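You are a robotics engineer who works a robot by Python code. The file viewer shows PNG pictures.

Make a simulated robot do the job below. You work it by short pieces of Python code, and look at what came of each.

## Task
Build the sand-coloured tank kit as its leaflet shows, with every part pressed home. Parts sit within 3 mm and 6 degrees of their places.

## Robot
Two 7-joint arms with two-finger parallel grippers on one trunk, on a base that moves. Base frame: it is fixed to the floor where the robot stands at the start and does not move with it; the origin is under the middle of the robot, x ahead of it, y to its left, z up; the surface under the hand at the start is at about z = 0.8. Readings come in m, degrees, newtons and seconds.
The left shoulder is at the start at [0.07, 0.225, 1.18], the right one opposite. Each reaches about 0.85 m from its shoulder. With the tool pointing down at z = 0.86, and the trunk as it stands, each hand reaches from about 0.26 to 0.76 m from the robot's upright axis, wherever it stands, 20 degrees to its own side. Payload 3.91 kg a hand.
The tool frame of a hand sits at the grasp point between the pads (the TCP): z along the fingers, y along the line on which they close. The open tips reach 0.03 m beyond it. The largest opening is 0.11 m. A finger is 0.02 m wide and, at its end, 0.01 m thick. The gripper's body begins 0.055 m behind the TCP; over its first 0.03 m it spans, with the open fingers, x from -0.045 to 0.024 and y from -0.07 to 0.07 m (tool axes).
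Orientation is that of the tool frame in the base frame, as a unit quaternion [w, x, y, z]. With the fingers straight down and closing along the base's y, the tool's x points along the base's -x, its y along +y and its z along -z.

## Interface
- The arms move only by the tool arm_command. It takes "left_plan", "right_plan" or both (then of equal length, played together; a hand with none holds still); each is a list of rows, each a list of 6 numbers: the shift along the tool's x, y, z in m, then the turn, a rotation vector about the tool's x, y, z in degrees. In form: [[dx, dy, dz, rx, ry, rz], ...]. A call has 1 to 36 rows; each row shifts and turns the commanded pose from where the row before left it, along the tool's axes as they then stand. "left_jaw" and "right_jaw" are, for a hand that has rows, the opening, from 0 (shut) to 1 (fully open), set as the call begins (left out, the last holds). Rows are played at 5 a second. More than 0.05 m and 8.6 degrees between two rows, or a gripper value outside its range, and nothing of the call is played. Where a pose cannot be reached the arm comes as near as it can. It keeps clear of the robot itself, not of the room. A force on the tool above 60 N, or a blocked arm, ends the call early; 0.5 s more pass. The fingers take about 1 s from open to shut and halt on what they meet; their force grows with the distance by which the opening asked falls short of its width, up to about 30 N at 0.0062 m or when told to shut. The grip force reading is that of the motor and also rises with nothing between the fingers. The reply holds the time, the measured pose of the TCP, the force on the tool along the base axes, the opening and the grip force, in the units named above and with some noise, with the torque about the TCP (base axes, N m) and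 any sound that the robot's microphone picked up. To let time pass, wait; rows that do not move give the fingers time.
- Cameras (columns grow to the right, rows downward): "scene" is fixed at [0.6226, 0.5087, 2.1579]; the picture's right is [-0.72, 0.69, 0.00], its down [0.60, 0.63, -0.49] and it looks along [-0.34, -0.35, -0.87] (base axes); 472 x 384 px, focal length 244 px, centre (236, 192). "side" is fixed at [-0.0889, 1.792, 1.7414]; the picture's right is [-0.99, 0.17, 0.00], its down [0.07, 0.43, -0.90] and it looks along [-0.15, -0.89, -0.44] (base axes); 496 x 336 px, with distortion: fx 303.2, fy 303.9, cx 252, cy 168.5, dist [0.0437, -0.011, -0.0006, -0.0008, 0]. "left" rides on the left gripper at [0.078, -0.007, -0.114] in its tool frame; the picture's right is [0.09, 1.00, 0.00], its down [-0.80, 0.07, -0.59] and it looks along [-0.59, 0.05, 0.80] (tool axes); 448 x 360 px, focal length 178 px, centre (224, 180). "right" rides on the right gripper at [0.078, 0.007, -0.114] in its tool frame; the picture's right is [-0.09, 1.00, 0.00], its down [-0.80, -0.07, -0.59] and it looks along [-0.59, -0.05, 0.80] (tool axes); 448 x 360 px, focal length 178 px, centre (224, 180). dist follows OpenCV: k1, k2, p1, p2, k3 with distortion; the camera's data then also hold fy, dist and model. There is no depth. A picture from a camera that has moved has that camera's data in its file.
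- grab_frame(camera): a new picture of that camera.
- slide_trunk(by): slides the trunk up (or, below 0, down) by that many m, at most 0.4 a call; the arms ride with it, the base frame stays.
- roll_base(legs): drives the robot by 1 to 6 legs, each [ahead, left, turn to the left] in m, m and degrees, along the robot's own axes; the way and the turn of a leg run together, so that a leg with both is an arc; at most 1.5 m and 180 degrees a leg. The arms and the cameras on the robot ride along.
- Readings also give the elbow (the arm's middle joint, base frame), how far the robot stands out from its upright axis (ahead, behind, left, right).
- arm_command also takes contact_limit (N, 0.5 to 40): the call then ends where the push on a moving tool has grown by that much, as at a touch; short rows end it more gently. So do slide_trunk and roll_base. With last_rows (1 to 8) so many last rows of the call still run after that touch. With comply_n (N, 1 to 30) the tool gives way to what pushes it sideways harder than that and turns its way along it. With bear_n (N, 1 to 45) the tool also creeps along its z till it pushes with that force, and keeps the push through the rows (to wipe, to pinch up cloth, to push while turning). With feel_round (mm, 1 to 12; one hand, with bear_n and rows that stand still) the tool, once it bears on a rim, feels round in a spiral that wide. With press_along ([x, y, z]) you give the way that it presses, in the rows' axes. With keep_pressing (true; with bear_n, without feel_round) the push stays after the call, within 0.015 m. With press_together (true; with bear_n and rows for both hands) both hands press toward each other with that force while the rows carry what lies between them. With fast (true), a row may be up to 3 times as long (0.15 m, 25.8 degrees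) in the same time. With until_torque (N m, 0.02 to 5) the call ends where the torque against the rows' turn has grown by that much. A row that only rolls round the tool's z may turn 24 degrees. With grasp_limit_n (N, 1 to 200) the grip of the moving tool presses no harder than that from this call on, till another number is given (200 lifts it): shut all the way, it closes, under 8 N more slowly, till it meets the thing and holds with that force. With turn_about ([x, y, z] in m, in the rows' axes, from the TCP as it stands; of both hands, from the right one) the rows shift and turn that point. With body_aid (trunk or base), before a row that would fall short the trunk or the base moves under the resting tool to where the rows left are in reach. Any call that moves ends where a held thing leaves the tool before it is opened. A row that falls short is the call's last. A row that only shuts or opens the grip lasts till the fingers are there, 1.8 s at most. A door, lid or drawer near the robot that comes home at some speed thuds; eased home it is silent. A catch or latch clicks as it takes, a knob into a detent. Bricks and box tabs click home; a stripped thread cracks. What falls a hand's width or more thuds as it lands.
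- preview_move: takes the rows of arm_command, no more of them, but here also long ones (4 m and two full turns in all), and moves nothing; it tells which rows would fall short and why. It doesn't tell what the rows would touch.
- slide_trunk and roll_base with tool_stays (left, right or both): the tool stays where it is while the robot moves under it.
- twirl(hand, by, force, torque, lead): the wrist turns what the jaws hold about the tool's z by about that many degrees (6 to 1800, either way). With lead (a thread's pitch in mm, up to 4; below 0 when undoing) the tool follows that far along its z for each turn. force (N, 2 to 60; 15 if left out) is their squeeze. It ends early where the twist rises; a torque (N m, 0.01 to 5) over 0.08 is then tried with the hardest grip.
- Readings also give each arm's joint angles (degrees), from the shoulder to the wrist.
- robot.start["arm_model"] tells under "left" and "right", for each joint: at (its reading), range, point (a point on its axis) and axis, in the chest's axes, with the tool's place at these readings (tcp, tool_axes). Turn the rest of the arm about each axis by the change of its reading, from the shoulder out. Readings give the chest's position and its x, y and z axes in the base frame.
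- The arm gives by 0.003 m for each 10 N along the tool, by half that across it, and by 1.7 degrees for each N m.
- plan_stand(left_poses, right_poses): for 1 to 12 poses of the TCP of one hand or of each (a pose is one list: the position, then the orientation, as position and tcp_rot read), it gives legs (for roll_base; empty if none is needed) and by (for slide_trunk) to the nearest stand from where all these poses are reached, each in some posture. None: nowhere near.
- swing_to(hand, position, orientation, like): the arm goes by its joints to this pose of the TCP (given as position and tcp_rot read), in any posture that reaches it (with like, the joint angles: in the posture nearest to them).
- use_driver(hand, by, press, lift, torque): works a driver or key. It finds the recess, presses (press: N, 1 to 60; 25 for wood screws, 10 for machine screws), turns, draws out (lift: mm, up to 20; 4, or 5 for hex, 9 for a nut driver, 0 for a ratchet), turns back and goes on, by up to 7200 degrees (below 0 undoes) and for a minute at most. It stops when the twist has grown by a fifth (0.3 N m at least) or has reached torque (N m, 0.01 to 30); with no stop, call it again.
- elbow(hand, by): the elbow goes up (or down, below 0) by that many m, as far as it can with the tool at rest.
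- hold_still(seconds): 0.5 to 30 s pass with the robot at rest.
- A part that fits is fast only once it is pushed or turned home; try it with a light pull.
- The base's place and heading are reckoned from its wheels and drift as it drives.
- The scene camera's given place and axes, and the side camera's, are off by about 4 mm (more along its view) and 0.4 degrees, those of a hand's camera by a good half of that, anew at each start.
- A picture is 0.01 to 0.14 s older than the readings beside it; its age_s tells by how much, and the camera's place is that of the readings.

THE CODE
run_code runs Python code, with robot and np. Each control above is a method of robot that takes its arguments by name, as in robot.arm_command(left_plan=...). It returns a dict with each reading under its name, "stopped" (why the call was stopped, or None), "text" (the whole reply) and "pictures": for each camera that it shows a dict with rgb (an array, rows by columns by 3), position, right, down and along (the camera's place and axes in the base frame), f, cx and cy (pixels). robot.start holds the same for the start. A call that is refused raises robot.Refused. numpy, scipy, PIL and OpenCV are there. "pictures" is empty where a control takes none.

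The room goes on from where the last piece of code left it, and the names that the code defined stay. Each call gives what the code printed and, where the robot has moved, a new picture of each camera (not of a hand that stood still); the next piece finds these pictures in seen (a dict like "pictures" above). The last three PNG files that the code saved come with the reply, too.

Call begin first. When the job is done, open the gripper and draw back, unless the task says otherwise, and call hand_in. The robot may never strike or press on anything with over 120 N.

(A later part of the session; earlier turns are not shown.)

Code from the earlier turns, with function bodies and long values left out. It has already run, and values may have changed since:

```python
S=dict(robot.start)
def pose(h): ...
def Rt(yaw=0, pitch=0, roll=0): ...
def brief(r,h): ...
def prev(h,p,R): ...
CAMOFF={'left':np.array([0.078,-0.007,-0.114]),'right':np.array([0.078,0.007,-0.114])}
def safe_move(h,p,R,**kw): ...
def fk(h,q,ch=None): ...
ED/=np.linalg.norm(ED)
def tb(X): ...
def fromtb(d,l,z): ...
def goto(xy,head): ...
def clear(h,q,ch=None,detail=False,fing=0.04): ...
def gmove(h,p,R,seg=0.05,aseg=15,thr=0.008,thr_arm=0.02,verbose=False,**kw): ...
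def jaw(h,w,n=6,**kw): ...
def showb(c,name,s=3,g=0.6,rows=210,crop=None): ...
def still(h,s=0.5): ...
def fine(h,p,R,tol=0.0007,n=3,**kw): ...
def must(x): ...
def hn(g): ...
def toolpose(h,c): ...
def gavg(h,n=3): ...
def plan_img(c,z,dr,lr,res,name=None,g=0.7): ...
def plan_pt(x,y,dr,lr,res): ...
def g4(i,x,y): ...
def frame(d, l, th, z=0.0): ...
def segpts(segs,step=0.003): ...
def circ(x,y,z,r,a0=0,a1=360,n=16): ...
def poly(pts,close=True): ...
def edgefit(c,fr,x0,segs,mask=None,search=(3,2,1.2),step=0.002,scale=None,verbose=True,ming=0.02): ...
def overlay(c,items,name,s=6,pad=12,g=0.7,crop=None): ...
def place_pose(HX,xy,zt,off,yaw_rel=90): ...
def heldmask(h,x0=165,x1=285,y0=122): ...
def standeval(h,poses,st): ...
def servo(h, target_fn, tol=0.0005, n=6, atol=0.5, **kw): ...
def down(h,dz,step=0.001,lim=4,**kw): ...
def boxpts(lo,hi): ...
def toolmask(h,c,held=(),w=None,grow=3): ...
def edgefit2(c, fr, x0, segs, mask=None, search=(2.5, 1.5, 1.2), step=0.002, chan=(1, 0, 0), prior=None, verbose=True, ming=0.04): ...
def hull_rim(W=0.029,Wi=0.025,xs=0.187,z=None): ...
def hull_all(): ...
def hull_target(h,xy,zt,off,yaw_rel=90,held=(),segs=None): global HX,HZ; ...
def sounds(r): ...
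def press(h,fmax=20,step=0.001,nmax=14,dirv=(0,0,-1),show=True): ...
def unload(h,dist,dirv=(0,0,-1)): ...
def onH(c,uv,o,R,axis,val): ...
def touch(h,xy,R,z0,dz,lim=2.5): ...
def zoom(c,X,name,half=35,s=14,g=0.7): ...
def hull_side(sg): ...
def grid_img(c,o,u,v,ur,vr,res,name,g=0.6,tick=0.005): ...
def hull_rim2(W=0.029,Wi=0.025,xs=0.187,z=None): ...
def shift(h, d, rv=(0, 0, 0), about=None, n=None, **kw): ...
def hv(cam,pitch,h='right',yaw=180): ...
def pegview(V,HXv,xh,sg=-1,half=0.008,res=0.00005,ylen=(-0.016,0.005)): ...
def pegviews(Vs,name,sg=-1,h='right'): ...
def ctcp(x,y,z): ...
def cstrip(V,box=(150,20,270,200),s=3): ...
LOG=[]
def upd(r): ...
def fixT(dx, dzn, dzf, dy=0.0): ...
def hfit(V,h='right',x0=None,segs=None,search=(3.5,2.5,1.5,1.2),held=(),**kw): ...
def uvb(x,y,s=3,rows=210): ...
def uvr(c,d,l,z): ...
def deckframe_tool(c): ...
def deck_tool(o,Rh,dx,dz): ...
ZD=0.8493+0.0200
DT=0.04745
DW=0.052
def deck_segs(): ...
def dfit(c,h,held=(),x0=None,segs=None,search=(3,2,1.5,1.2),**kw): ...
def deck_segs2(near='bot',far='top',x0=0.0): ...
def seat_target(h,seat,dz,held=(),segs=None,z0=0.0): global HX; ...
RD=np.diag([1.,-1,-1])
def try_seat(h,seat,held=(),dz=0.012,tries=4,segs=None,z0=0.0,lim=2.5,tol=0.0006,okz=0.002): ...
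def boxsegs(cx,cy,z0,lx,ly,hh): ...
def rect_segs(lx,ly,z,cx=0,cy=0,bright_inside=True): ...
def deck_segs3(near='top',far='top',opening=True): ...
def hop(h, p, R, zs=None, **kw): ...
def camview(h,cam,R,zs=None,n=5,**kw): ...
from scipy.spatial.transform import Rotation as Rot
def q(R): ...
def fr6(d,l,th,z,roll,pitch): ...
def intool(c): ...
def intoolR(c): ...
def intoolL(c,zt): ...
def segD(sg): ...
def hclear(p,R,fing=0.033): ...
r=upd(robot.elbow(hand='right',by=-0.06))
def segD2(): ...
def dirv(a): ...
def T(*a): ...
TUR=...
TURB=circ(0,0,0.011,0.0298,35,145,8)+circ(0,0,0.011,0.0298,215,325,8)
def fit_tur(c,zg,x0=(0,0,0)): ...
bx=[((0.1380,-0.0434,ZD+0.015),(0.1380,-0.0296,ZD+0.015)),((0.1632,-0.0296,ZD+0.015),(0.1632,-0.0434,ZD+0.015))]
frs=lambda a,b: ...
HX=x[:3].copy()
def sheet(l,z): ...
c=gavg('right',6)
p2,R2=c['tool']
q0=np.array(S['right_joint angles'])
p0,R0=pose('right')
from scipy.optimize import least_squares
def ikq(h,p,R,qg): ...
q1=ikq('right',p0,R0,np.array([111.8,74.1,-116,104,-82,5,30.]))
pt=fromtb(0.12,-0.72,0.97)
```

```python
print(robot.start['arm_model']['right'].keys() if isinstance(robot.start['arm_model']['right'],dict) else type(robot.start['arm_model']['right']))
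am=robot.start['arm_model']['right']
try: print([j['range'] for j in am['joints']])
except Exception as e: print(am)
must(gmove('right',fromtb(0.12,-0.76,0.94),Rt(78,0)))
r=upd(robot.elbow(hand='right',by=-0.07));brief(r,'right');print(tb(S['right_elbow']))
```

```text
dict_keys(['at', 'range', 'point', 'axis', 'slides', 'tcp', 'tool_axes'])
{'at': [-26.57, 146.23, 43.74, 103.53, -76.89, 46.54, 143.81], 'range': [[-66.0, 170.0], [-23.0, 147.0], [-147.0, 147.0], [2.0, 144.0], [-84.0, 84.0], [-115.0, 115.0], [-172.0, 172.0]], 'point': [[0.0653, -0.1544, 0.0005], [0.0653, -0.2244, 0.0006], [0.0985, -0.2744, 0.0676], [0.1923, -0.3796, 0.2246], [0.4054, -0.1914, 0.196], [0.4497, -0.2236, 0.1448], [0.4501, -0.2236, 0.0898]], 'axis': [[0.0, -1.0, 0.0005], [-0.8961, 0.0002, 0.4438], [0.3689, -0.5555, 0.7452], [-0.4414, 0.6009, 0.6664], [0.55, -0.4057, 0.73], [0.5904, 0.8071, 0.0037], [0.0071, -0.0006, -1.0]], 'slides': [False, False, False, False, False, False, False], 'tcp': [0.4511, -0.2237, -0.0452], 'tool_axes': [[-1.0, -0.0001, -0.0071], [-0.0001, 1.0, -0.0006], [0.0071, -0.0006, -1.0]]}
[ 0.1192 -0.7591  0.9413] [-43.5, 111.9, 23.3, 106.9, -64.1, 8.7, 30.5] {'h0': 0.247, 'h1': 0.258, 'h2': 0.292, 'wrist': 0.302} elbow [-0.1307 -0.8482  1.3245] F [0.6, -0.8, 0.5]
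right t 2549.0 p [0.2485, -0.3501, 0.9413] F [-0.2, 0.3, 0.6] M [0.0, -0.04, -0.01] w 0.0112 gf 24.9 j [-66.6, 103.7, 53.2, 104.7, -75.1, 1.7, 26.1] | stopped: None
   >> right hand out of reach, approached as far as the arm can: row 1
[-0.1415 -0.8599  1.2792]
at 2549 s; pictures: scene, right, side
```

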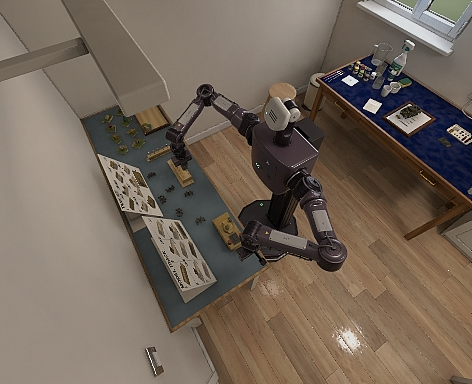

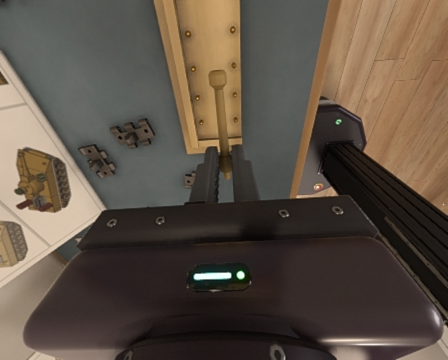

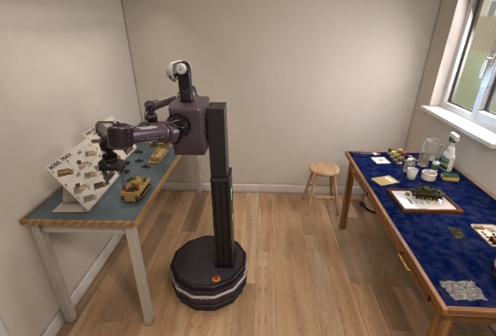

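```python
r=upd(robot.elbow(hand='right',by=0.06));brief(r,'right')
def simswing(h,q1):
    q0=np.array(S[h+'_joint angles']);zs=[];cl=[]
    for t in np.linspace(0,1,15):
        qq=q0+(q1-q0)*t;pp,RR_,pts,_=fk(h,qq);zs.append(pp[2]);cl.append(clear(h,qq))
    return round(min(zs),3),round(min(cl),3)
done=False
for tp,like in (((0.12,-0.70,0.93),[104.5,71.8,-117.4,109.7,-75.5,-0.4,36.7]),((0.10,-0.617,0.93),[104.9,63.5,-116.9,119.4,-74.8,-1.0,53.4]),((0.054,-0.755,0.92),[107.6,88.8,-120.9,115.8,-77.7,-5.7,25.9])):
    s=simswing('right',np.array(like));print(tp,s)
    if s[0]<0.885 or s[1]<0.05: continue
    try:
        r=upd(robot.swing_to(hand='right',position=[float(v) for v in fromtb(*tp)],orientation=[float(v) for v in q(Rt(78,0))],like=like));brief(r,'right');done=True;break
    except robot.Refused as e: print('refused',e)
print(done,tb(pose('right')[0]))
```

```text
right t 2550.3 p [0.2482, -0.3496, 0.9413] F [0.4, -0.1, -0.5] M [-0.02, -0.03, 0.01] w 0.0112 gf 24.9 j [-41.6, 113.7, 20.2, 107.2, -62.0, 9.9, 31.5] | stopped: None
(0.12, -0.7, 0.93) (np.float64(0.902), np.float64(0.225))
right t 2556.0 p [0.2616, -0.2915, 0.9303] F [-0.3, -0.2, 1.0] M [0.0, -0.02, 0.01] w 0.0112 gf 25.0 j [105.5, 71.1, -119.0, 110.1, -74.7, -0.2, 37.1] | stopped: None
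True [ 0.1197 -0.6995  0.9303]
at 2556 s; pictures: scene, right, side
```

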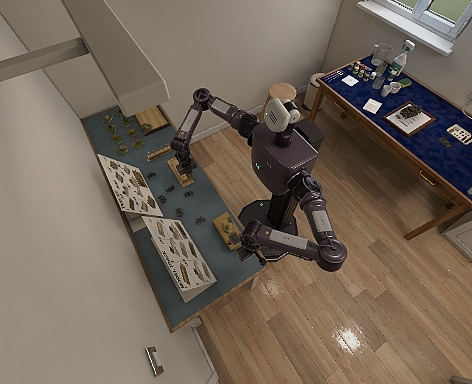

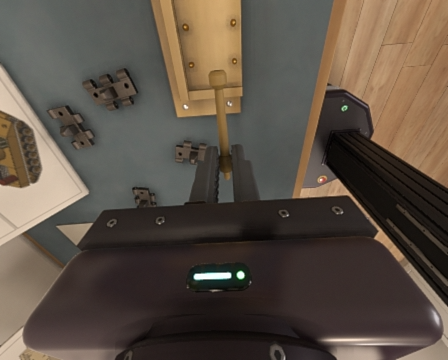

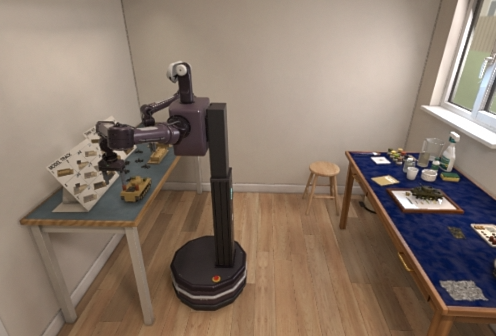

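```python
o,Rh=frame(*HX)
must(gmove('right',fromtb(0.10,-0.55,0.96),Rt(78,0)))
must(gmove('right',o+Rh@[0.195,0,0.955],Rh@RD))
upd(robot.hold_still(seconds=0.5))
c=gavg('right',6);p2,R2=c['tool']
grid_img(c,p2+R2[:,2]*0.0255,R2[:,0],-R2[:,1],(-0.035,0.075),(-0.025,0.025),0.00008,'/tmp/g1.png')
hbar=[((-0.027,-0.008,0.018),(0.068,0.008,0.033))]
segN=poly([(0.2097,DW,0.8493),(0.1676,DT,ZD),(0.10,DT,ZD)],False)+[((0.10,-DT,ZD),(0.13,-DT,ZD)),((0.1676,-DT,ZD),(0.2097,-DW,0.8493))]+[((0.2097,-DW,0.8493),(0.2097,-0.032,0.8493)),((0.2097,0.032,0.8493),(0.2097,DW,0.8493))]*3+bx[:1]*2
x=dfit(c,'right',hbar,segs=segN,search=(5,3,2,1.2));oo,R_=frame(*x)
overlay(c,[((oo,R_),segN,(255,0,0)),((oo+R_@[0.1108,0,ZD],R_),TUR,(0,0,255))],'/tmp/o1.png',s=7,g=0.6)
```

```text
[ 0.0988 -0.548   0.9602] [106.7, 50.7, -115.2, 122.2, -74.1, 2.1, 69.1] {'h0': 0.216, 'h1': 0.227, 'h2': 0.261, 'wrist': 0.273} elbow [-0.0291 -0.7927  1.3036] F [-0.4, -0.1, -0.1]
[ 0.0898 -0.3737  0.9537] [102.6, 17.4, -109.5, 111.5, -71.1, 5.3, 93.5] {'h0': 0.212, 'h1': 0.222, 'h2': 0.259, 'wrist': 0.268} elbow [ 0.0596 -0.6452  1.3106] F [-0.9, -0.6, -0.3]
fit [  0.0932  -0.1824 -90.3724   0.0015] n 128 / 160 rms px 0.14
at 2564 s; pictures: scene, right, side, g1.png, o1.png
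```

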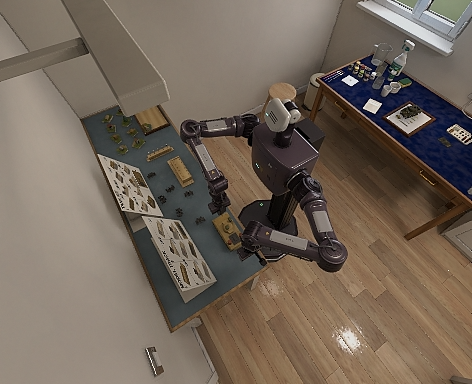

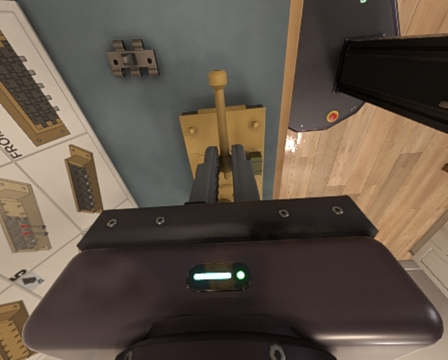

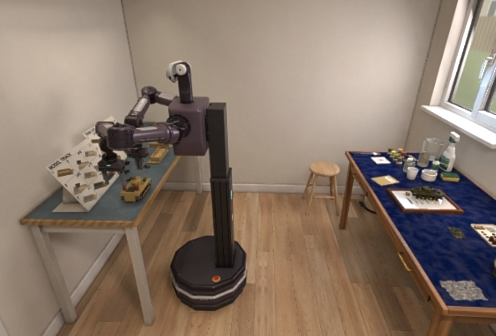

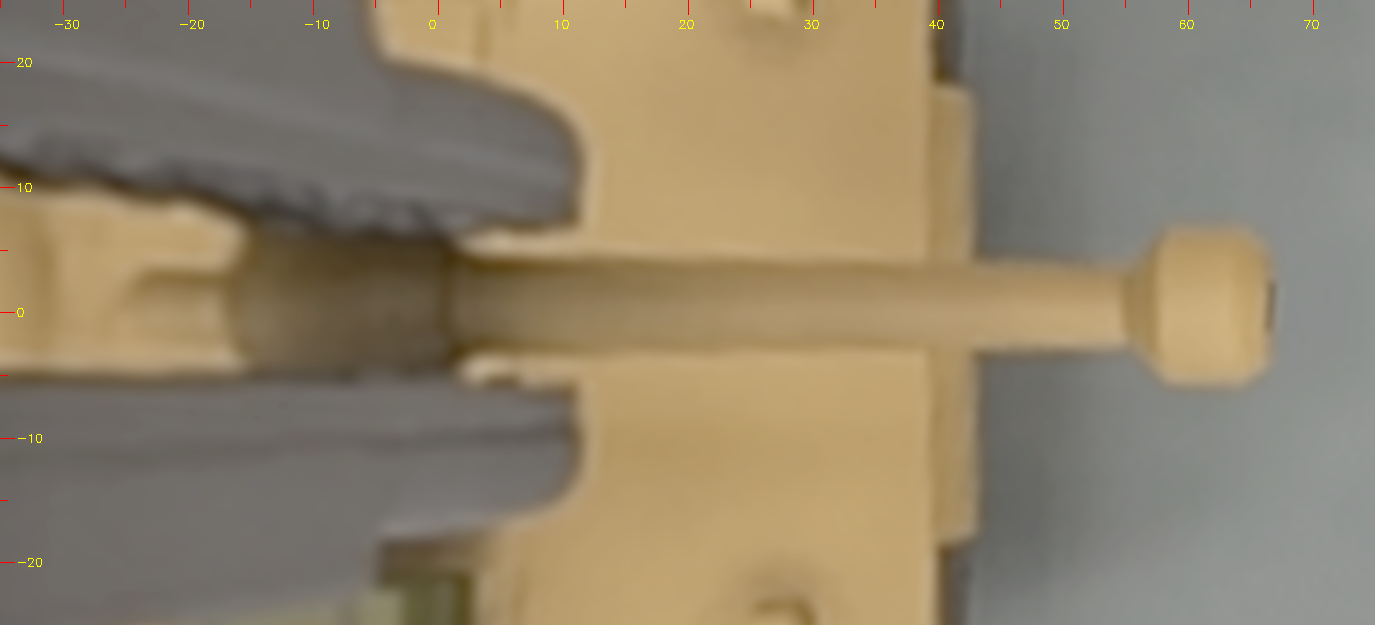

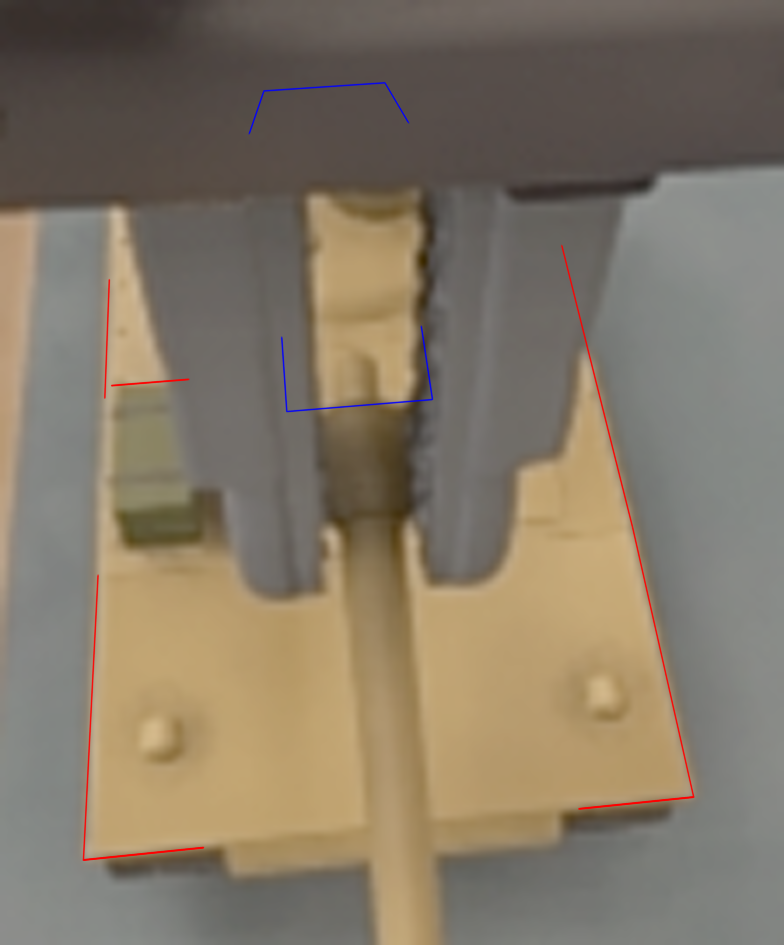

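```python
HX=x[:3].copy();o,Rh=frame(*HX);hd=np.degrees(np.arctan2(Rh[1,0],Rh[0,0]))
seatR=(np.array([0.185,-0.0005,0.9108]),RD)
r=must(safe_move('right',o+Rh@seatR[0]+[0,0,0.004],Rh@RD,quiet=True,step=0.004,contact_limit=2.5))
c,ok=servo('right',seat_target('right',seatR,0.0,hbar,segN),tol=0.0006,n=6,contact_limit=2.5)
oo,R_=frame(*c['hx']);print(R_.T@(c['tool'][0]-oo),c['tool'][0][2])
hole=[(np.array([0.1535,0.0035*np.cos(a),ZD+0.016+0.0035*np.sin(a)]),np.array([0.1535,0.0035*np.cos(a+0.4),ZD+0.016+0.0035*np.sin(a+0.4)])) for a in np.arange(0,6.3,0.4)]
overlay(c,[((oo,R_),hole,(255,0,0)),((oo+R_@[0.1108,0,ZD],R_),TUR[:3],(0,0,255))],'/tmp/o1.png',s=16,g=0.6,pad=14)
for yaw,pit,cam in ((-50,45,(0.055,-0.135,0.965)),(-40,45,(0.08,-0.15,0.965)),(-60,45,(0.035,-0.12,0.965))):
    R=Rt(yaw,pit);p=o+Rh@np.array(cam)-R@CAMOFF['left'];print(yaw,Rh.T@(p+0.03*R[:,2]-o),robot.plan_stand(left_poses=[list(p)+q(R)])['text'].replace('\n',' '))
```

```text
fit [  0.0936  -0.1811 -90.2521  -0.0008] n 120 / 160 rms px 0.14
   servo err mm [-3.4 -0.5  4.1] deg [ 0.   -0.09 -0.09]
fit [  0.0942  -0.1798 -90.2507  -0.001 ] n 123 / 160 rms px 0.16
   servo err mm [-0.1 -0.8  0.6] deg [ 0.03 -0.19 -0.1 ]
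fit [  0.0935  -0.181  -90.3959   0.0003] n 121 / 160 rms px 0.17
   servo err mm [-0.1 -0.3 -0. ] deg [-0.06  0.15 -0.05]
[ 0.1851 -0.0008  0.9108] 0.9110157150463084
-50 [ 0.1453 -0.0064  0.9183] legs: [] by: 0.0
-40 [ 0.1466 -0.0077  0.9183] legs: [] by: 0.0
-60 [ 0.1462 -0.009   0.9183] legs: [] by: 0.0
at 2570 s; pictures: scene, right, side, o1.png
```

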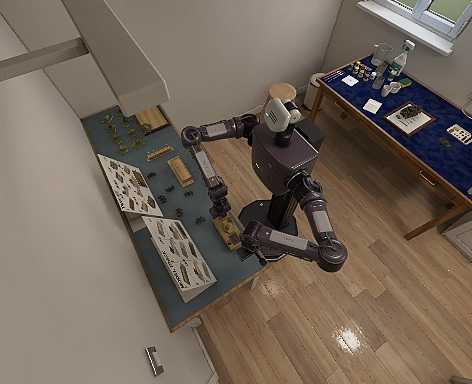

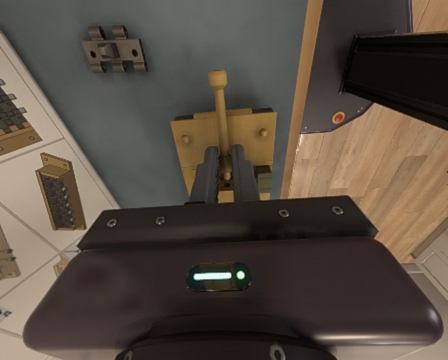

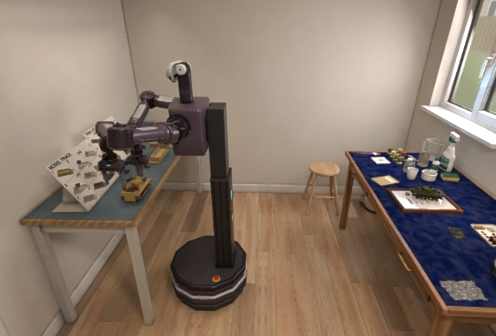

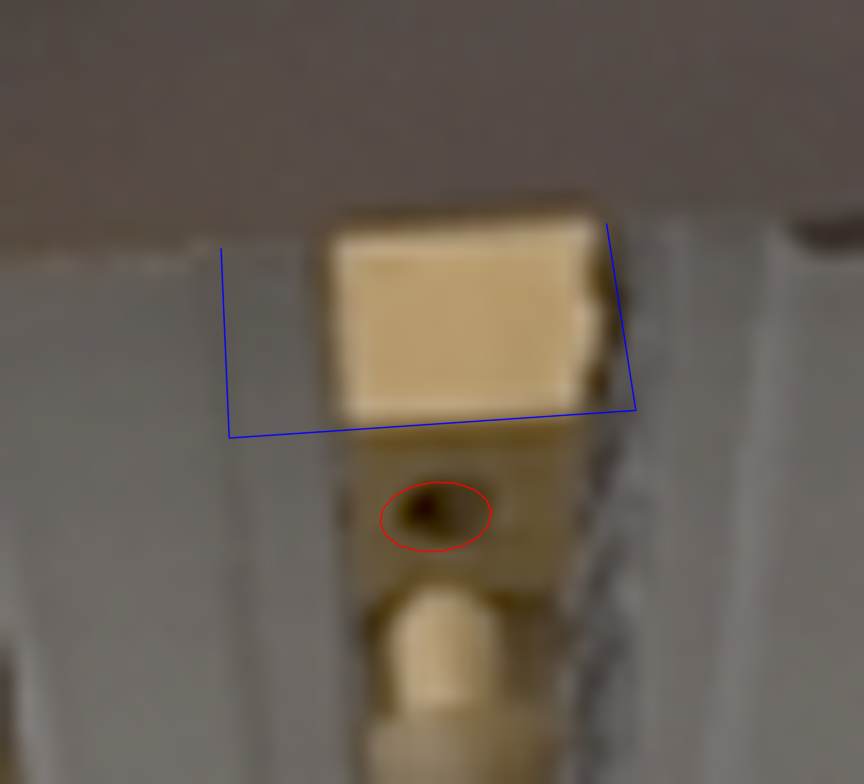

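```python
o,Rh=frame(*HX);R35=Rt(hd,35)
tipL=o+Rh@[0.1116+0.003,0,ZD+0.0095]
PL=tipL-0.03*R35[:,2]
jaw('left',0.074)
print(prev('left',PL,R35)['text'])
must(gmove('left',PL-0.09*R35[:,2]+[0,0,0.01],R35))
upd(robot.hold_still(seconds=0.5))
c=gavg('left',4)
segL=deck_segs3('bot','bot',opening=False)+rect_segs(0.0595,0.047,ZD+0.003,0.03995,0,False)
xl=dfit(c,'left',segs=segL,search=(4,3,2,1.2));oL,RL_=frame(*xl)
overlay(c,[((oL,RL_),segL,(255,0,0)),((oL+RL_@[0.1116,0,ZD],RL_),TURB,(0,0,255))],'/tmp/o1.png',s=7,g=0.6)
```

```text
left t 2572.1 p [0.3694, 0.3165, 1.0092] F [-0.4, -0.3, 0.2] M [-0.02, -0.01, -0.02] w 0.0746 gf 0.0 j [118.9, 63.5, -118.8, 124.1, -80.7, 9.1, 58.3] | stopped: None
   >> left joints allow a turn about the tool's z of: [230.0, -110.0]
every row is in reach
[ 0.0938 -0.2258  0.9879] [104.9, 66.7, -116.0, 126.8, -46.1, 14.8, 61.8] {'h0': 0.196, 'h1': 0.216, 'h3': 0.249, 'h2': 0.258} elbow [-0.09    0.1455  1.2781] F [-0.3, -0.1, -0.2]
fit [  0.0949  -0.1775 -90.2118   0.0029] n 253 / 412 rms px 0.3
at 2576 s; pictures: scene, left, side, o1.png
```

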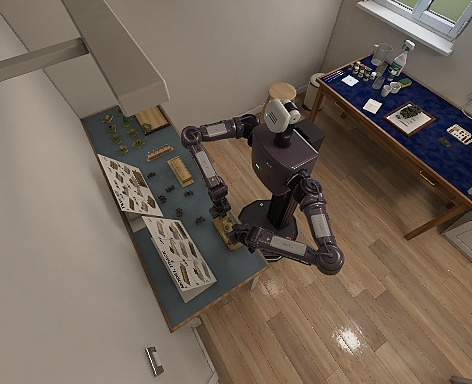

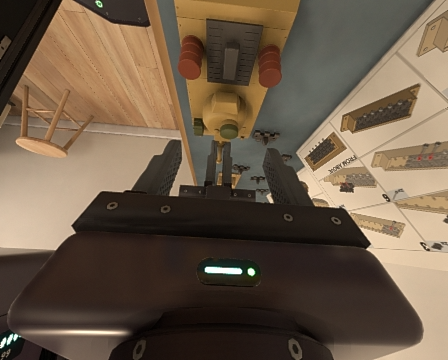

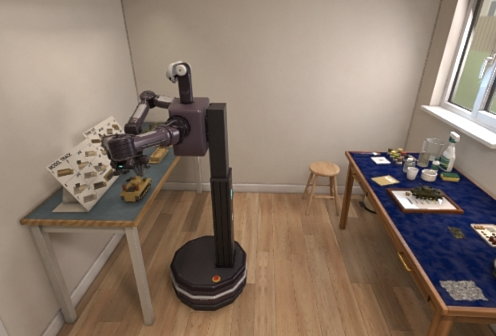

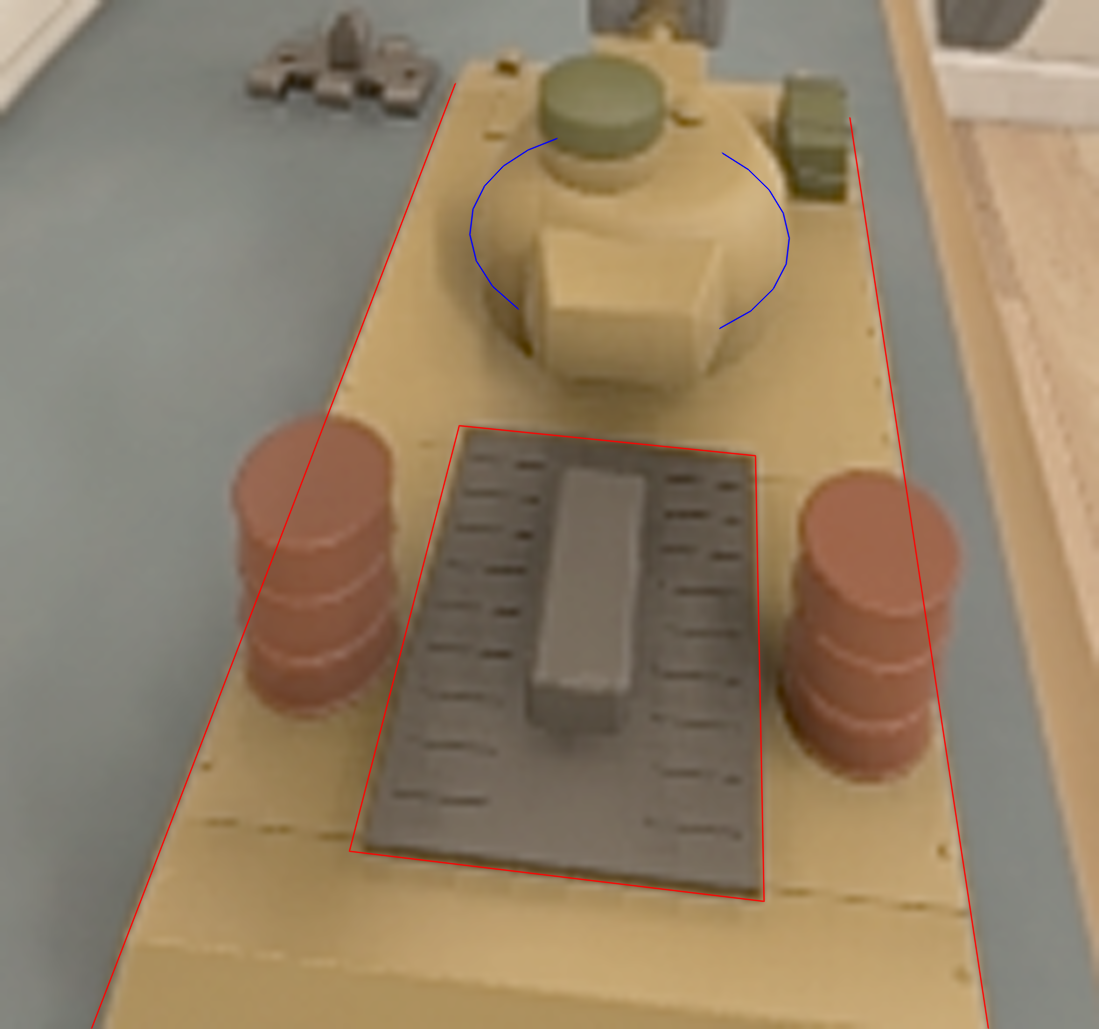

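```python
PL=PL+ED*0.0004
r=must(safe_move('left',PL-0.02*R35[:,2],R35,quiet=True,step=0.005,contact_limit=2.5))
fine('left',PL-0.02*R35[:,2],R35,contact_limit=2.5)
r=upd(robot.arm_command(left_plan=[[0,0,0.002,0,0,0]]*10,contact_limit=2.5));brief(r,'left')
print(Rh.T@(pose('left')[0]+0.03*R35[:,2]-o)-[0,0,ZD])
c=gavg('left',3);showb(c,'/tmp/b1.png')
if not r['stopped']:
    jaw('left',0.066)
    jaw('left',0.0,n=8,grasp_limit_n=7)
    jaw('left',0.0,n=4,grasp_limit_n=20)
    still('left')
```

```text
at [ 0.0932 -0.2665  0.9195] err [ 0.   0.4 -0.3] [-0.  -0.1  0.1]
left t 2583.7 p [0.3215, 0.1269, 0.9039] F [0.9, 0.2, -0.5] M [0.01, -0.01, -0.02] w 0.0746 gf 0.0 j [89.9, 52.8, -118.0, 118.7, -34.0, 3.8, 60.3] | stopped: None
   >> left joints allow a turn about the tool's z of: [240.0, -120.0]
[ 0.1141 -0.0015  0.01  ]
left t 2585.3 p [0.3217, 0.1264, 0.904] F [0.3, -0.7, 0.6] M [0.01, 0.02, 0.02] w 0.0657 gf 0.1 j [89.8, 52.9, -117.9, 118.8, -33.9, 3.5, 60.2] | stopped: None
   >> left joints allow a turn about the tool's z of: [240.0, -120.0]
left t 2588.1 p [0.3216, 0.1265, 0.9039] F [-0.1, 1.0, -0.1] M [0.01, 0.02, -0.01] w 0.0574 gf 8.4 j [89.9, 52.7, -117.9, 118.7, -34.2, 3.5, 60.3] | stopped: None
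   >> left joints allow a turn about the tool's z of: [240.0, -120.0]
left t 2589.0 p [0.3226, 0.1262, 0.9023] F [0.0, 0.2, -0.7] M [-0.01, -0.05, -0.03] w 0.0572 gf 17.1 j [89.9, 52.6, -117.8, 118.6, -34.3, 3.6, 60.4] | stopped: None
   >> left joints allow a turn about the tool's z of: [240.0, -120.0]
  still left [ 0.0925 -0.2783  0.9023] F [0.4, 0.4, -0.9] M [0.02, -0.03, 0.02] w 0.0572
at 2590 s; pictures: scene, left, side, b1.png
```

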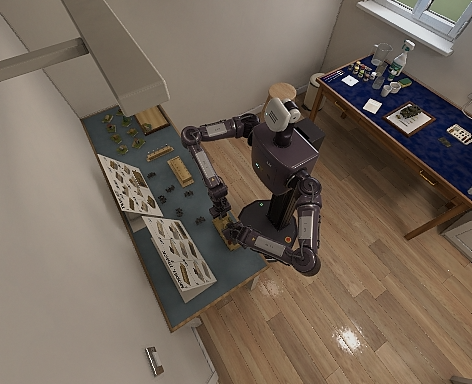

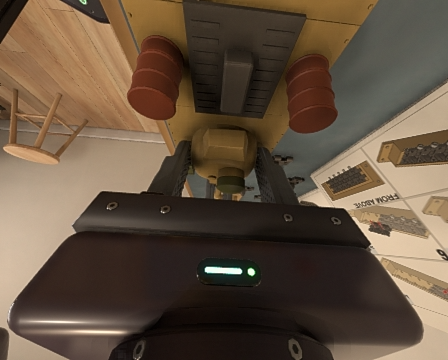

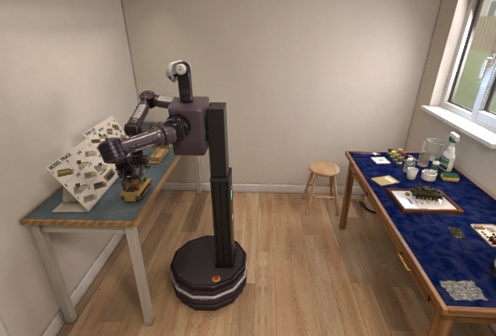

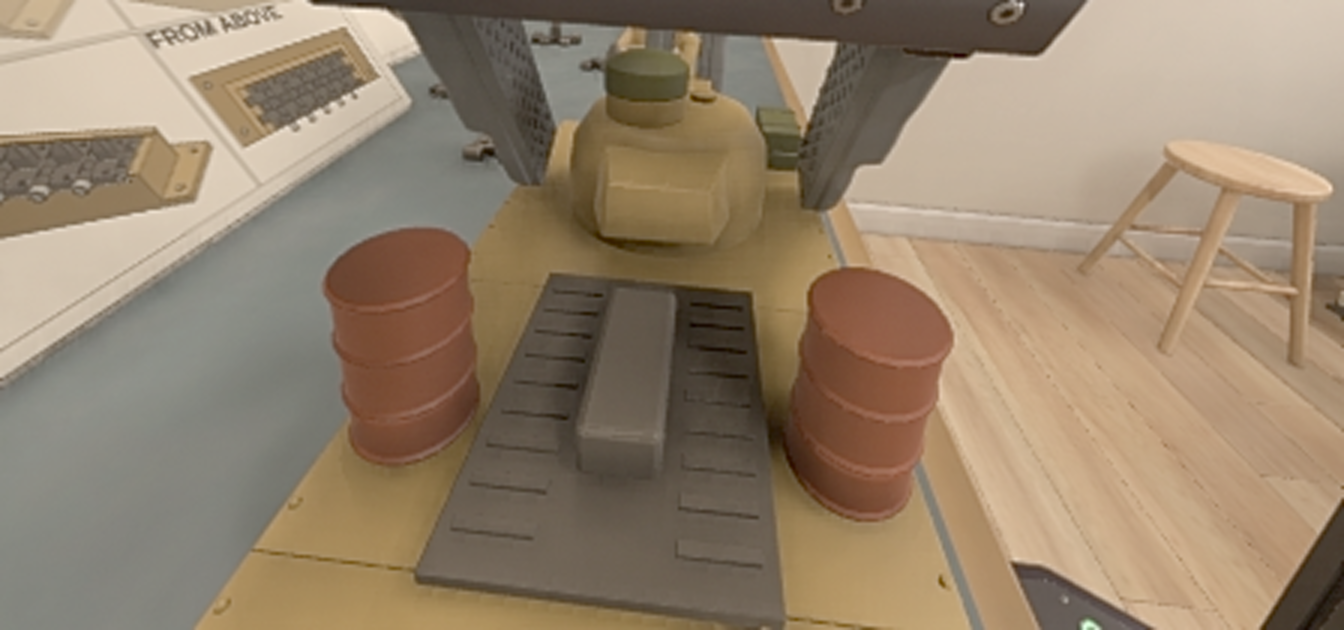

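```python
segN2=poly([(0.2097,DW,0.8493),(0.1676,DT,ZD),(0.14,DT,ZD)],False)+[((0.1676,-DT,ZD),(0.2097,-DW,0.8493))]+[((0.2097,-DW,0.8493),(0.2097,-0.032,0.8493)),((0.2097,0.032,0.8493),(0.2097,DW,0.8493))]*3
def relR():
    c=gavg('right',4);x=dfit(c,'right',hbar,segs=segN2,verbose=False);oo,R_=frame(*x);e=R_.T@(c['tool'][0]-oo);print('   TCP in hull',e.round(4),'abs z',c['tool'][0][2].round(4));return c,oo,R_,e
seatR=(np.array([0.1825,-0.0004,0.9108]),RD)
c,ok=servo('right',seat_target('right',seatR,0.0,hbar,segN2),tol=0.0005,n=6,contact_limit=2.5)
c,oo,R_,e=relR()
overlay(c,[((oo,R_),hole,(255,0,0)),((oo+R_@[0.1108,0,ZD],R_),TUR[:3],(0,0,255))],'/tmp/o1.png',s=16,g=0.6,pad=14)
n0=len(LOG)
if abs(e[2]-0.9108)<0.001 and abs(e[1]+0.0004)<0.0008:
    r=upd(robot.arm_command(right_plan=[[-0.0007,0,0,0,0,0]]*24,contact_limit=2.5));brief(r,'right')
    still('right');still('left')
    c,oo,R_,e=relR()
    overlay(c,[((oo,R_),hole,(255,0,0)),((oo+R_@[0.1108,0,ZD],R_),TUR[:3],(0,0,255))],'/tmp/o2.png',s=16,g=0.6,pad=14)
print(LOG[n0:])
```

```text
fit [  0.0931  -0.1813 -90.5339   0.0002] n 113 / 113 rms px 0.15
   servo err mm [-2.1  0.  -0. ] deg [-0.06  0.16  0.09]
fit [  0.0933  -0.1799 -90.4067   0.001 ] n 113 / 113 rms px 0.14
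   servo err mm [-0.7  0.1  0.3] deg [-0.16  0.25  0.01]
fit [  0.0931  -0.1804 -90.506    0.0002] n 113 / 113 rms px 0.14
   servo err mm [ 0.   1.1 -1.1] deg [ 0.24 -0.31  0.05]
fit [  0.0926  -0.1806 -90.4706  -0.0009] n 113 / 113 rms px 0.14
   servo err mm [-0.6  0.2  0.4] deg [0.   0.18 0.03]
fit [  0.093   -0.1806 -90.4541  -0.0006] n 113 / 113 rms px 0.14
   servo err mm [-0.  -0.2  0.8] deg [-0.11  0.1   0.04]
   TCP in hull [ 0.1825 -0.0006  0.9116] abs z 0.9109
right t 2597.6 p [0.3064, 0.0506, 0.9119] F [-0.4, -0.2, -0.4] M [-0.01, -0.02, -0.02] w 0.0112 gf 25.0 j [97.1, 12.8, -112.4, 105.8, -68.0, 0.8, 92.0] | stopped: stopped in row 14 (right hand): the force on the tool changed by as much as was asked; the commanded pose now lies on the row's line, as far along as the tool got
   >> right joints allow a turn about the tool's z of: [80.0, -280.0]
   >> stopped in row 14 (right hand): the force on the tool changed by as much as was asked; the commanded pose now lies on the row's line, as far along as the tool got
  still right [ 0.0924 -0.3556  0.9118] F [1.5, 0.7, -1.5] M [-0.03, -0.01, -0.03] w 0.0112
  still left [ 0.092  -0.2781  0.9024] F [-1.0, 0.1, 0.3] M [0.01, -0.01, -0.04] w 0.0572
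   TCP in hull [ 0.1743 -0.0001  0.9112] abs z 0.9121
[]
at 2599 s; pictures: scene, right, side, o1.png, o2.png
```

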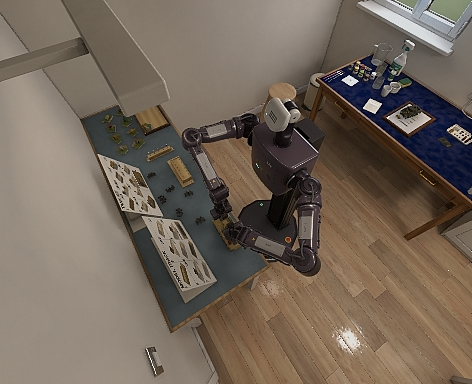

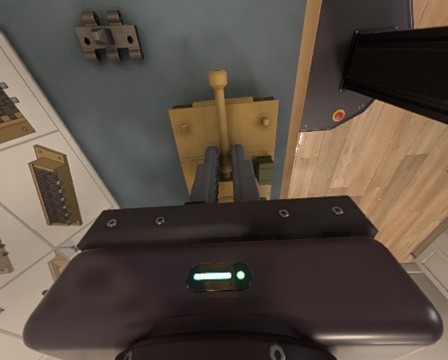

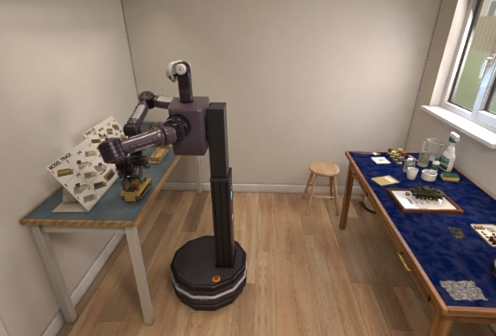

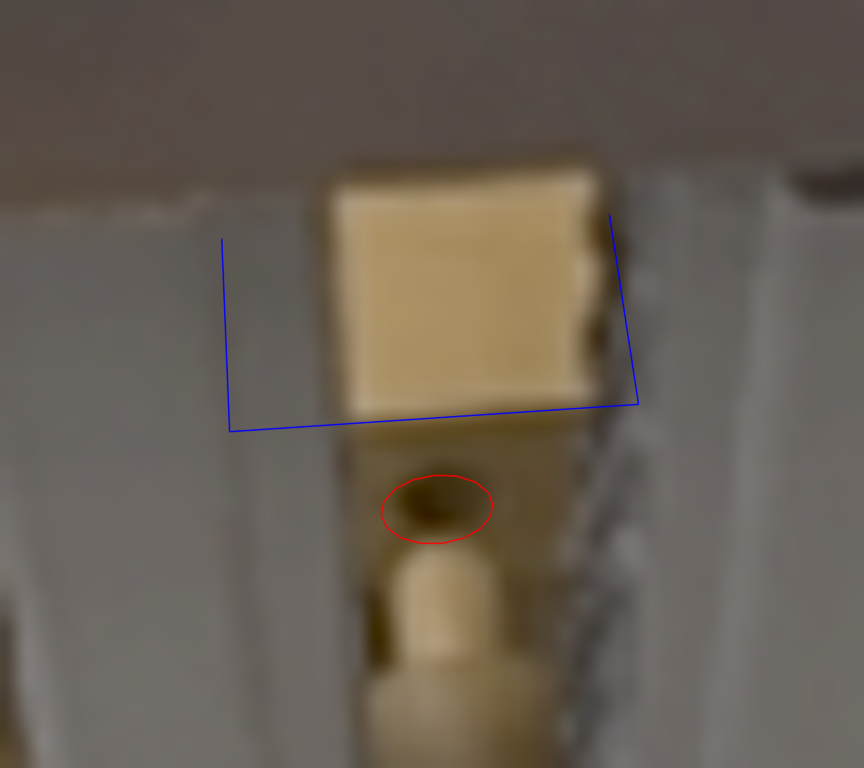

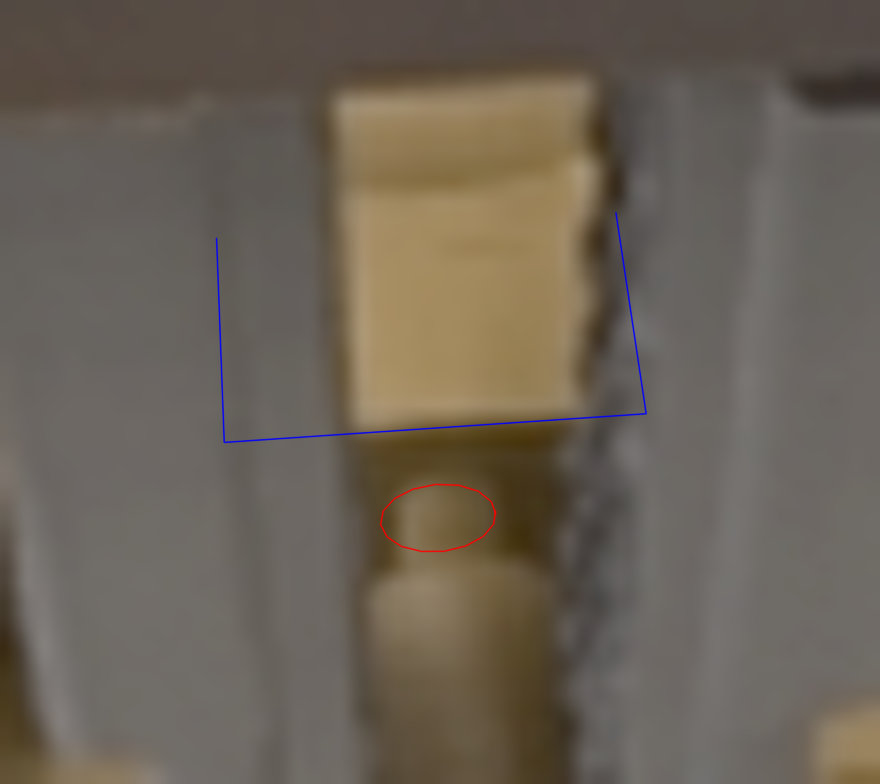

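```python
n0=len(LOG);tot=0
F=np.array(S['right_force'])
for i in range(18):
    R=pose('right')[1];Ft=R.T@F
    d=np.array([-0.0007,0,0])
    for k in (1,2):
        if abs(Ft[k])>1.2: d[k]=np.clip(Ft[k]*0.00015,-0.0004,0.0004)
    r=upd(robot.arm_command(right_plan=[[float(d[0]),float(d[1]),float(d[2]),0,0,0]]+[[0]*6]*4));tot+=0.0007
    F=np.array(r.get('right_mean force',r['right_force']));Fh=Rh.T@F
    print(i,(Rh.T@(pose('right')[0]-o)).round(4),'FR',Fh.round(1),'FL',(Rh.T@np.array(r['left_force'])).round(1),'M',r['right_moment'])
    if len(LOG)>n0 or Fh[0]>12 or np.abs(Fh[1:]).max()>6 or r['stopped']: break
c,oo,R_,e=relR()
overlay(c,[((oo,R_),hole,(255,0,0)),((oo+R_@[0.1108,0,ZD],R_),TUR[:3],(0,0,255))],'/tmp/o2.png',s=16,g=0.6,pad=14)
```

```text
0 [0.1744 0.0001 0.9116] FR [1.3 1.1 1.6] FL [ 0.2 -0.7 -0.5] M [-0.01, -0.04, -0.05]
1 [ 0.1732 -0.0007  0.9116] FR [ 2.  -0.1  2.1] FL [-1.1 -0.7 -0.4] M [0.0, 0.01, -0.03]
2 [ 0.1726 -0.0007  0.9107] FR [ 2.6  0.  -0.4] FL [-3.   0.1  0.6] M [-0.06, 0.04, -0.01]
3 [ 0.1724 -0.0008  0.9106] FR [2.7 0.4 1.6] FL [-2.7  0.5 -0.3] M [-0.03, -0.02, -0.01]
4 [ 0.1724 -0.001   0.9107] FR [ 2.7  0.5 -0.5] FL [-2.6  0.   0. ] M [-0.03, -0.02, -0.04]
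5 [0.1717 0.     0.9113] FR [ 3.9 -0.3  2.1] FL [-3.5  0.9  0.8] M [-0.07, 0.05, 0.02]
6 [0.1713 0.0002 0.9114] FR [ 4.1  0.  -0.2] FL [-3.5  0.1 -0.4] M [-0.08, 0.05, -0.01]
7 [0.1708 0.0012 0.9108] FR [ 4.7  0.5 -0.6] FL [-4.9  0.3  0.8] M [-0.11, 0.03, 0.01]
8 [0.1705 0.0011 0.9109] FR [ 5.   0.8 -0.3] FL [-5.  -1.3 -0.6] M [-0.14, 0.0, -0.03]
9 [ 0.1704 -0.0003  0.9111] FR [ 5.8  0.3 -0.4] FL [-6.2 -1.3 -0.2] M [-0.17, 0.03, 0.04]
10 [ 0.1699 -0.0002  0.9111] FR [ 6.5 -0.   0. ] FL [-5.8 -0.1 -0.5] M [-0.16, 0.03, -0.01]
11 [ 0.1689 -0.0006  0.9116] FR [6.9 0.1 0.1] FL [-6.1  0.4  0. ] M [-0.16, 0.04, 0.0]
12 [0.167  0.0002 0.9116] FR [ 5.1  0.  -0.3] FL [-5.3  0.6  0.4] M [-0.15, 0.04, 0.04]
13 [0.1665 0.0001 0.9115] FR [4.9 0.5 2.2] FL [-4.4  0.3  0.9] M [-0.09, 0.02, -0.03]
   **  heard: snap t 2615.1
14 [ 0.1671 -0.0008  0.9122] FR [ 4.8  0.1 -0.1] FL [-5.1  0.7  0.7] M [-0.1, 0.04, -0.01]
   TCP in hull [0.164  0.     0.9116] abs z 0.9118
at 2615 s; pictures: scene, right, side, o2.png
```

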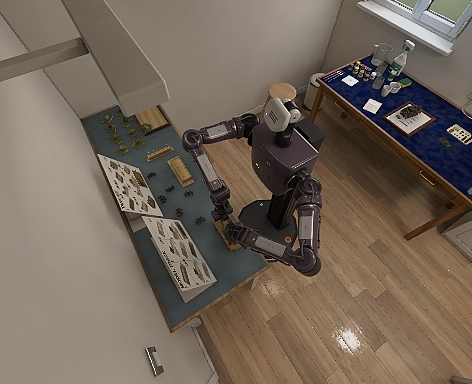

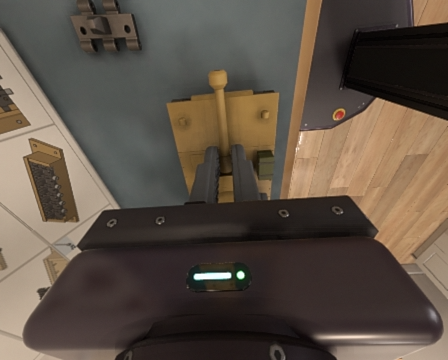

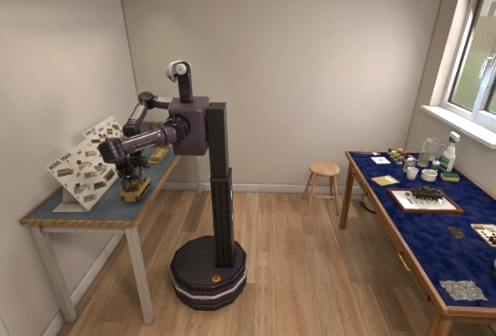

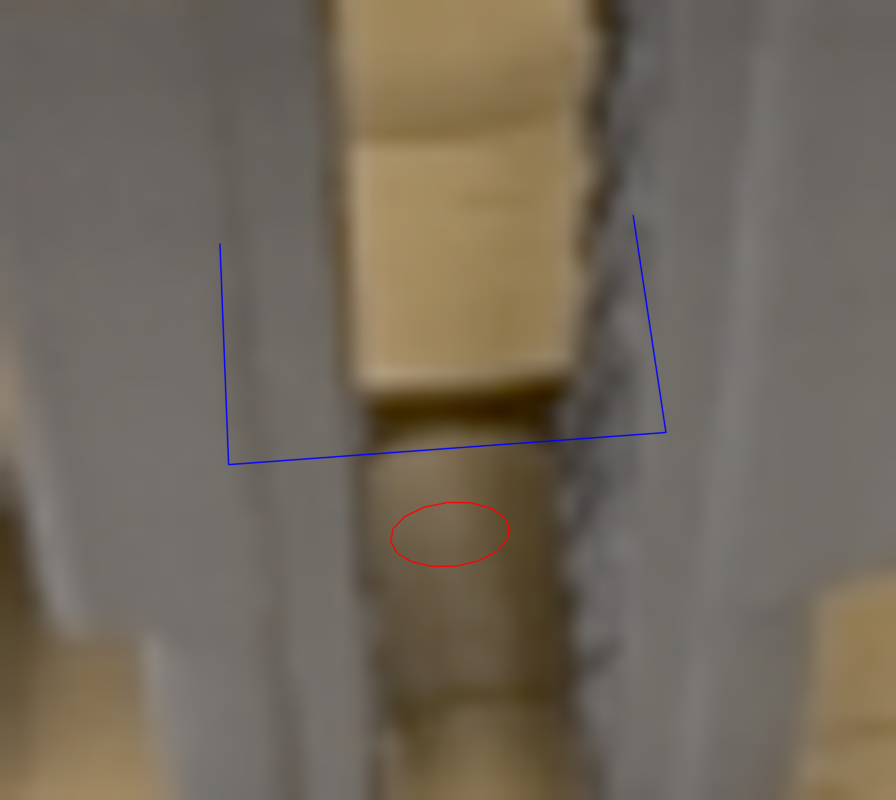

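```python
import inspect
r=robot.hold_still(seconds=0.6)
print(r['text'])
```

```text
time_s: 2615.7
left_position: [0.3218, 0.1274, 0.9034]
left_tcp_rot: [0.186, 0.745, 0.597, -0.231]
left_force: [1.3, 5.1, 0.6]
left_mean force: [1.3, 5.01, -0.25]
left_moment: [0.13, -0.02, -0.01]
left_grip_width: 0.0572
left_grip_force: 16.9
left_joint angles: [90.0, 52.9, -117.9, 118.8, -34.5, 3.5, 60.4]
left_elbow: [0.2871, 0.5229, 1.2471]
right_position: [0.3071, 0.0581, 0.9122]
right_tcp_rot: [-0.001, -0.626, 0.78, -0.001]
right_force: [-0.6, -3.7, -0.1]
right_mean force: [-1.35, -4.81, -0.44]
right_moment: [-0.13, 0.01, 0.01]
right_grip_width: 0.0112
right_grip_force: 25.1
right_joint angles: [96.8, 11.1, -111.9, 104.4, -68.6, 1.2, 92.3]
right_elbow: [0.2317, -0.1992, 1.2826]
trunk travel left (down, up): [-0.75, 0.19]
robot x, y, heading: [-0.0679, 0.1371, -12.1]
stands out: [0.441, 0.265, 0.53, 0.326]
chest position: [-0.0632, 0.141, 1.2542]
chest axes: [[0.9766, -0.2152, -0.0041], [0.2152, 0.9766, -0.0011], [0.0043, 0.0002, 1.0]]
at 2616 s; pictures: scene, side
```

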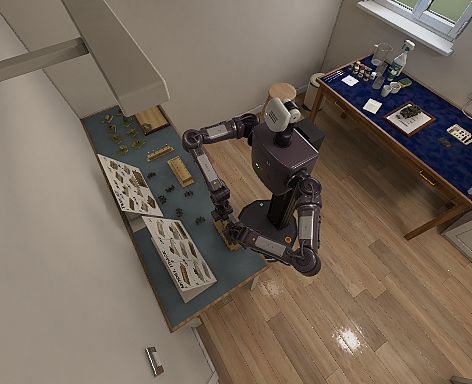

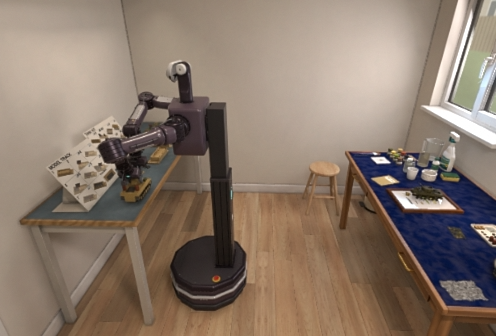

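```python
o,Rh=frame(*HX)
ax=Rh[:,0]
for i in range(6):
    F=np.array(S['right_force'])
    r=upd(robot.hold_still(seconds=0.5))
    F=np.array(r.get('right_mean force',r['right_force']))
    f=F@ax
    print(i,'f along barrel',round(f,2),F,r['left_force'])
    if f<1.0: break
    v=pose('right')[1].T@ax*0.0006
    r=upd(robot.arm_command(right_plan=[[float(v[0]),float(v[1]),float(v[2]),0,0,0],[0]*6,[0]*6]))
    print(sounds(r))
```

```text
0 f along barrel 4.73 [-1.3  -4.56 -0.45] [1.7, 5.2, -0.5]
[]
1 f along barrel 4.4 [-1.42 -4.19  0.06] [1.0, 5.1, 0.2]
[]
2 f along barrel 3.28 [-0.64 -3.22 -0.54] [1.2, 4.0, -0.5]
[]
3 f along barrel 3.41 [-0.75 -3.33 -0.65] [1.0, 3.2, -0.5]
[]
4 f along barrel 2.99 [-0.21 -3.02 -1.4 ] [0.1, 3.1, -0.5]
[]
5 f along barrel 3.0 [-0.36 -2.99 -1.45] [0.5, 3.3, 0.1]
[]
at 2623 s; pictures: scene, side
```

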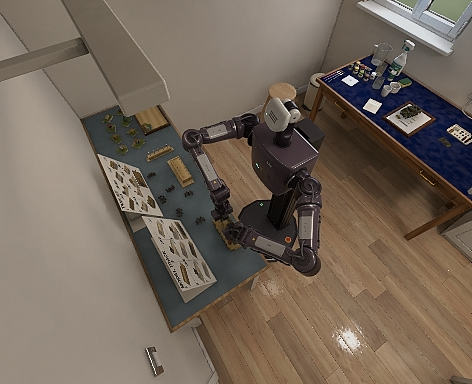

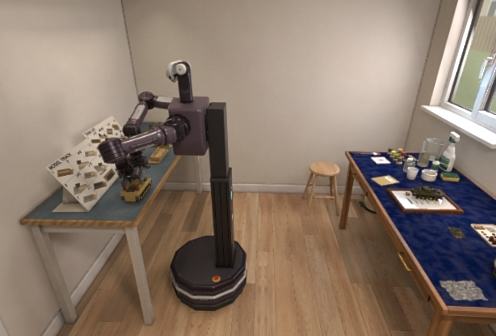

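```python
print(tb(pose('right')[0]),tb(pose('left')[0]))
r=jaw('right',0.024,n=8);print(sounds(r))
still('left');still('right')
from PIL import Image
ims=[]
for c in ['left','right']:
    g=robot.grab_frame(camera=c)
    ims.append(np.array(Image.fromarray(g['pictures'][c]['rgb']).resize((896,720),Image.LANCZOS)))
Image.fromarray(np.hstack(ims)).save('/tmp/a.png')
```

```text
[ 0.0914 -0.3488  0.9118] [ 0.0909 -0.2785  0.9035]
right t 2625.1 p [0.3078, 0.0571, 0.9122] F [0.6, 1.0, -0.2] M [0.0, 0.0, 0.03] w 0.0242 gf 0.1 j [96.8, 11.5, -111.9, 104.8, -68.5, 1.1, 92.4] | stopped: None
   >> right joints allow a turn about the tool's z of: [80.0, -280.0]
[]
  still left [ 0.0914 -0.2787  0.9033] F [0.9, 0.0, -1.2] M [0.04, -0.04, 0.01] w 0.0572
  still right [ 0.0924 -0.3489  0.9122] F [0.6, 0.5, 0.2] M [0.02, 0.02, -0.03] w 0.0242
at 2626 s; pictures: scene, right, side, a.png
```

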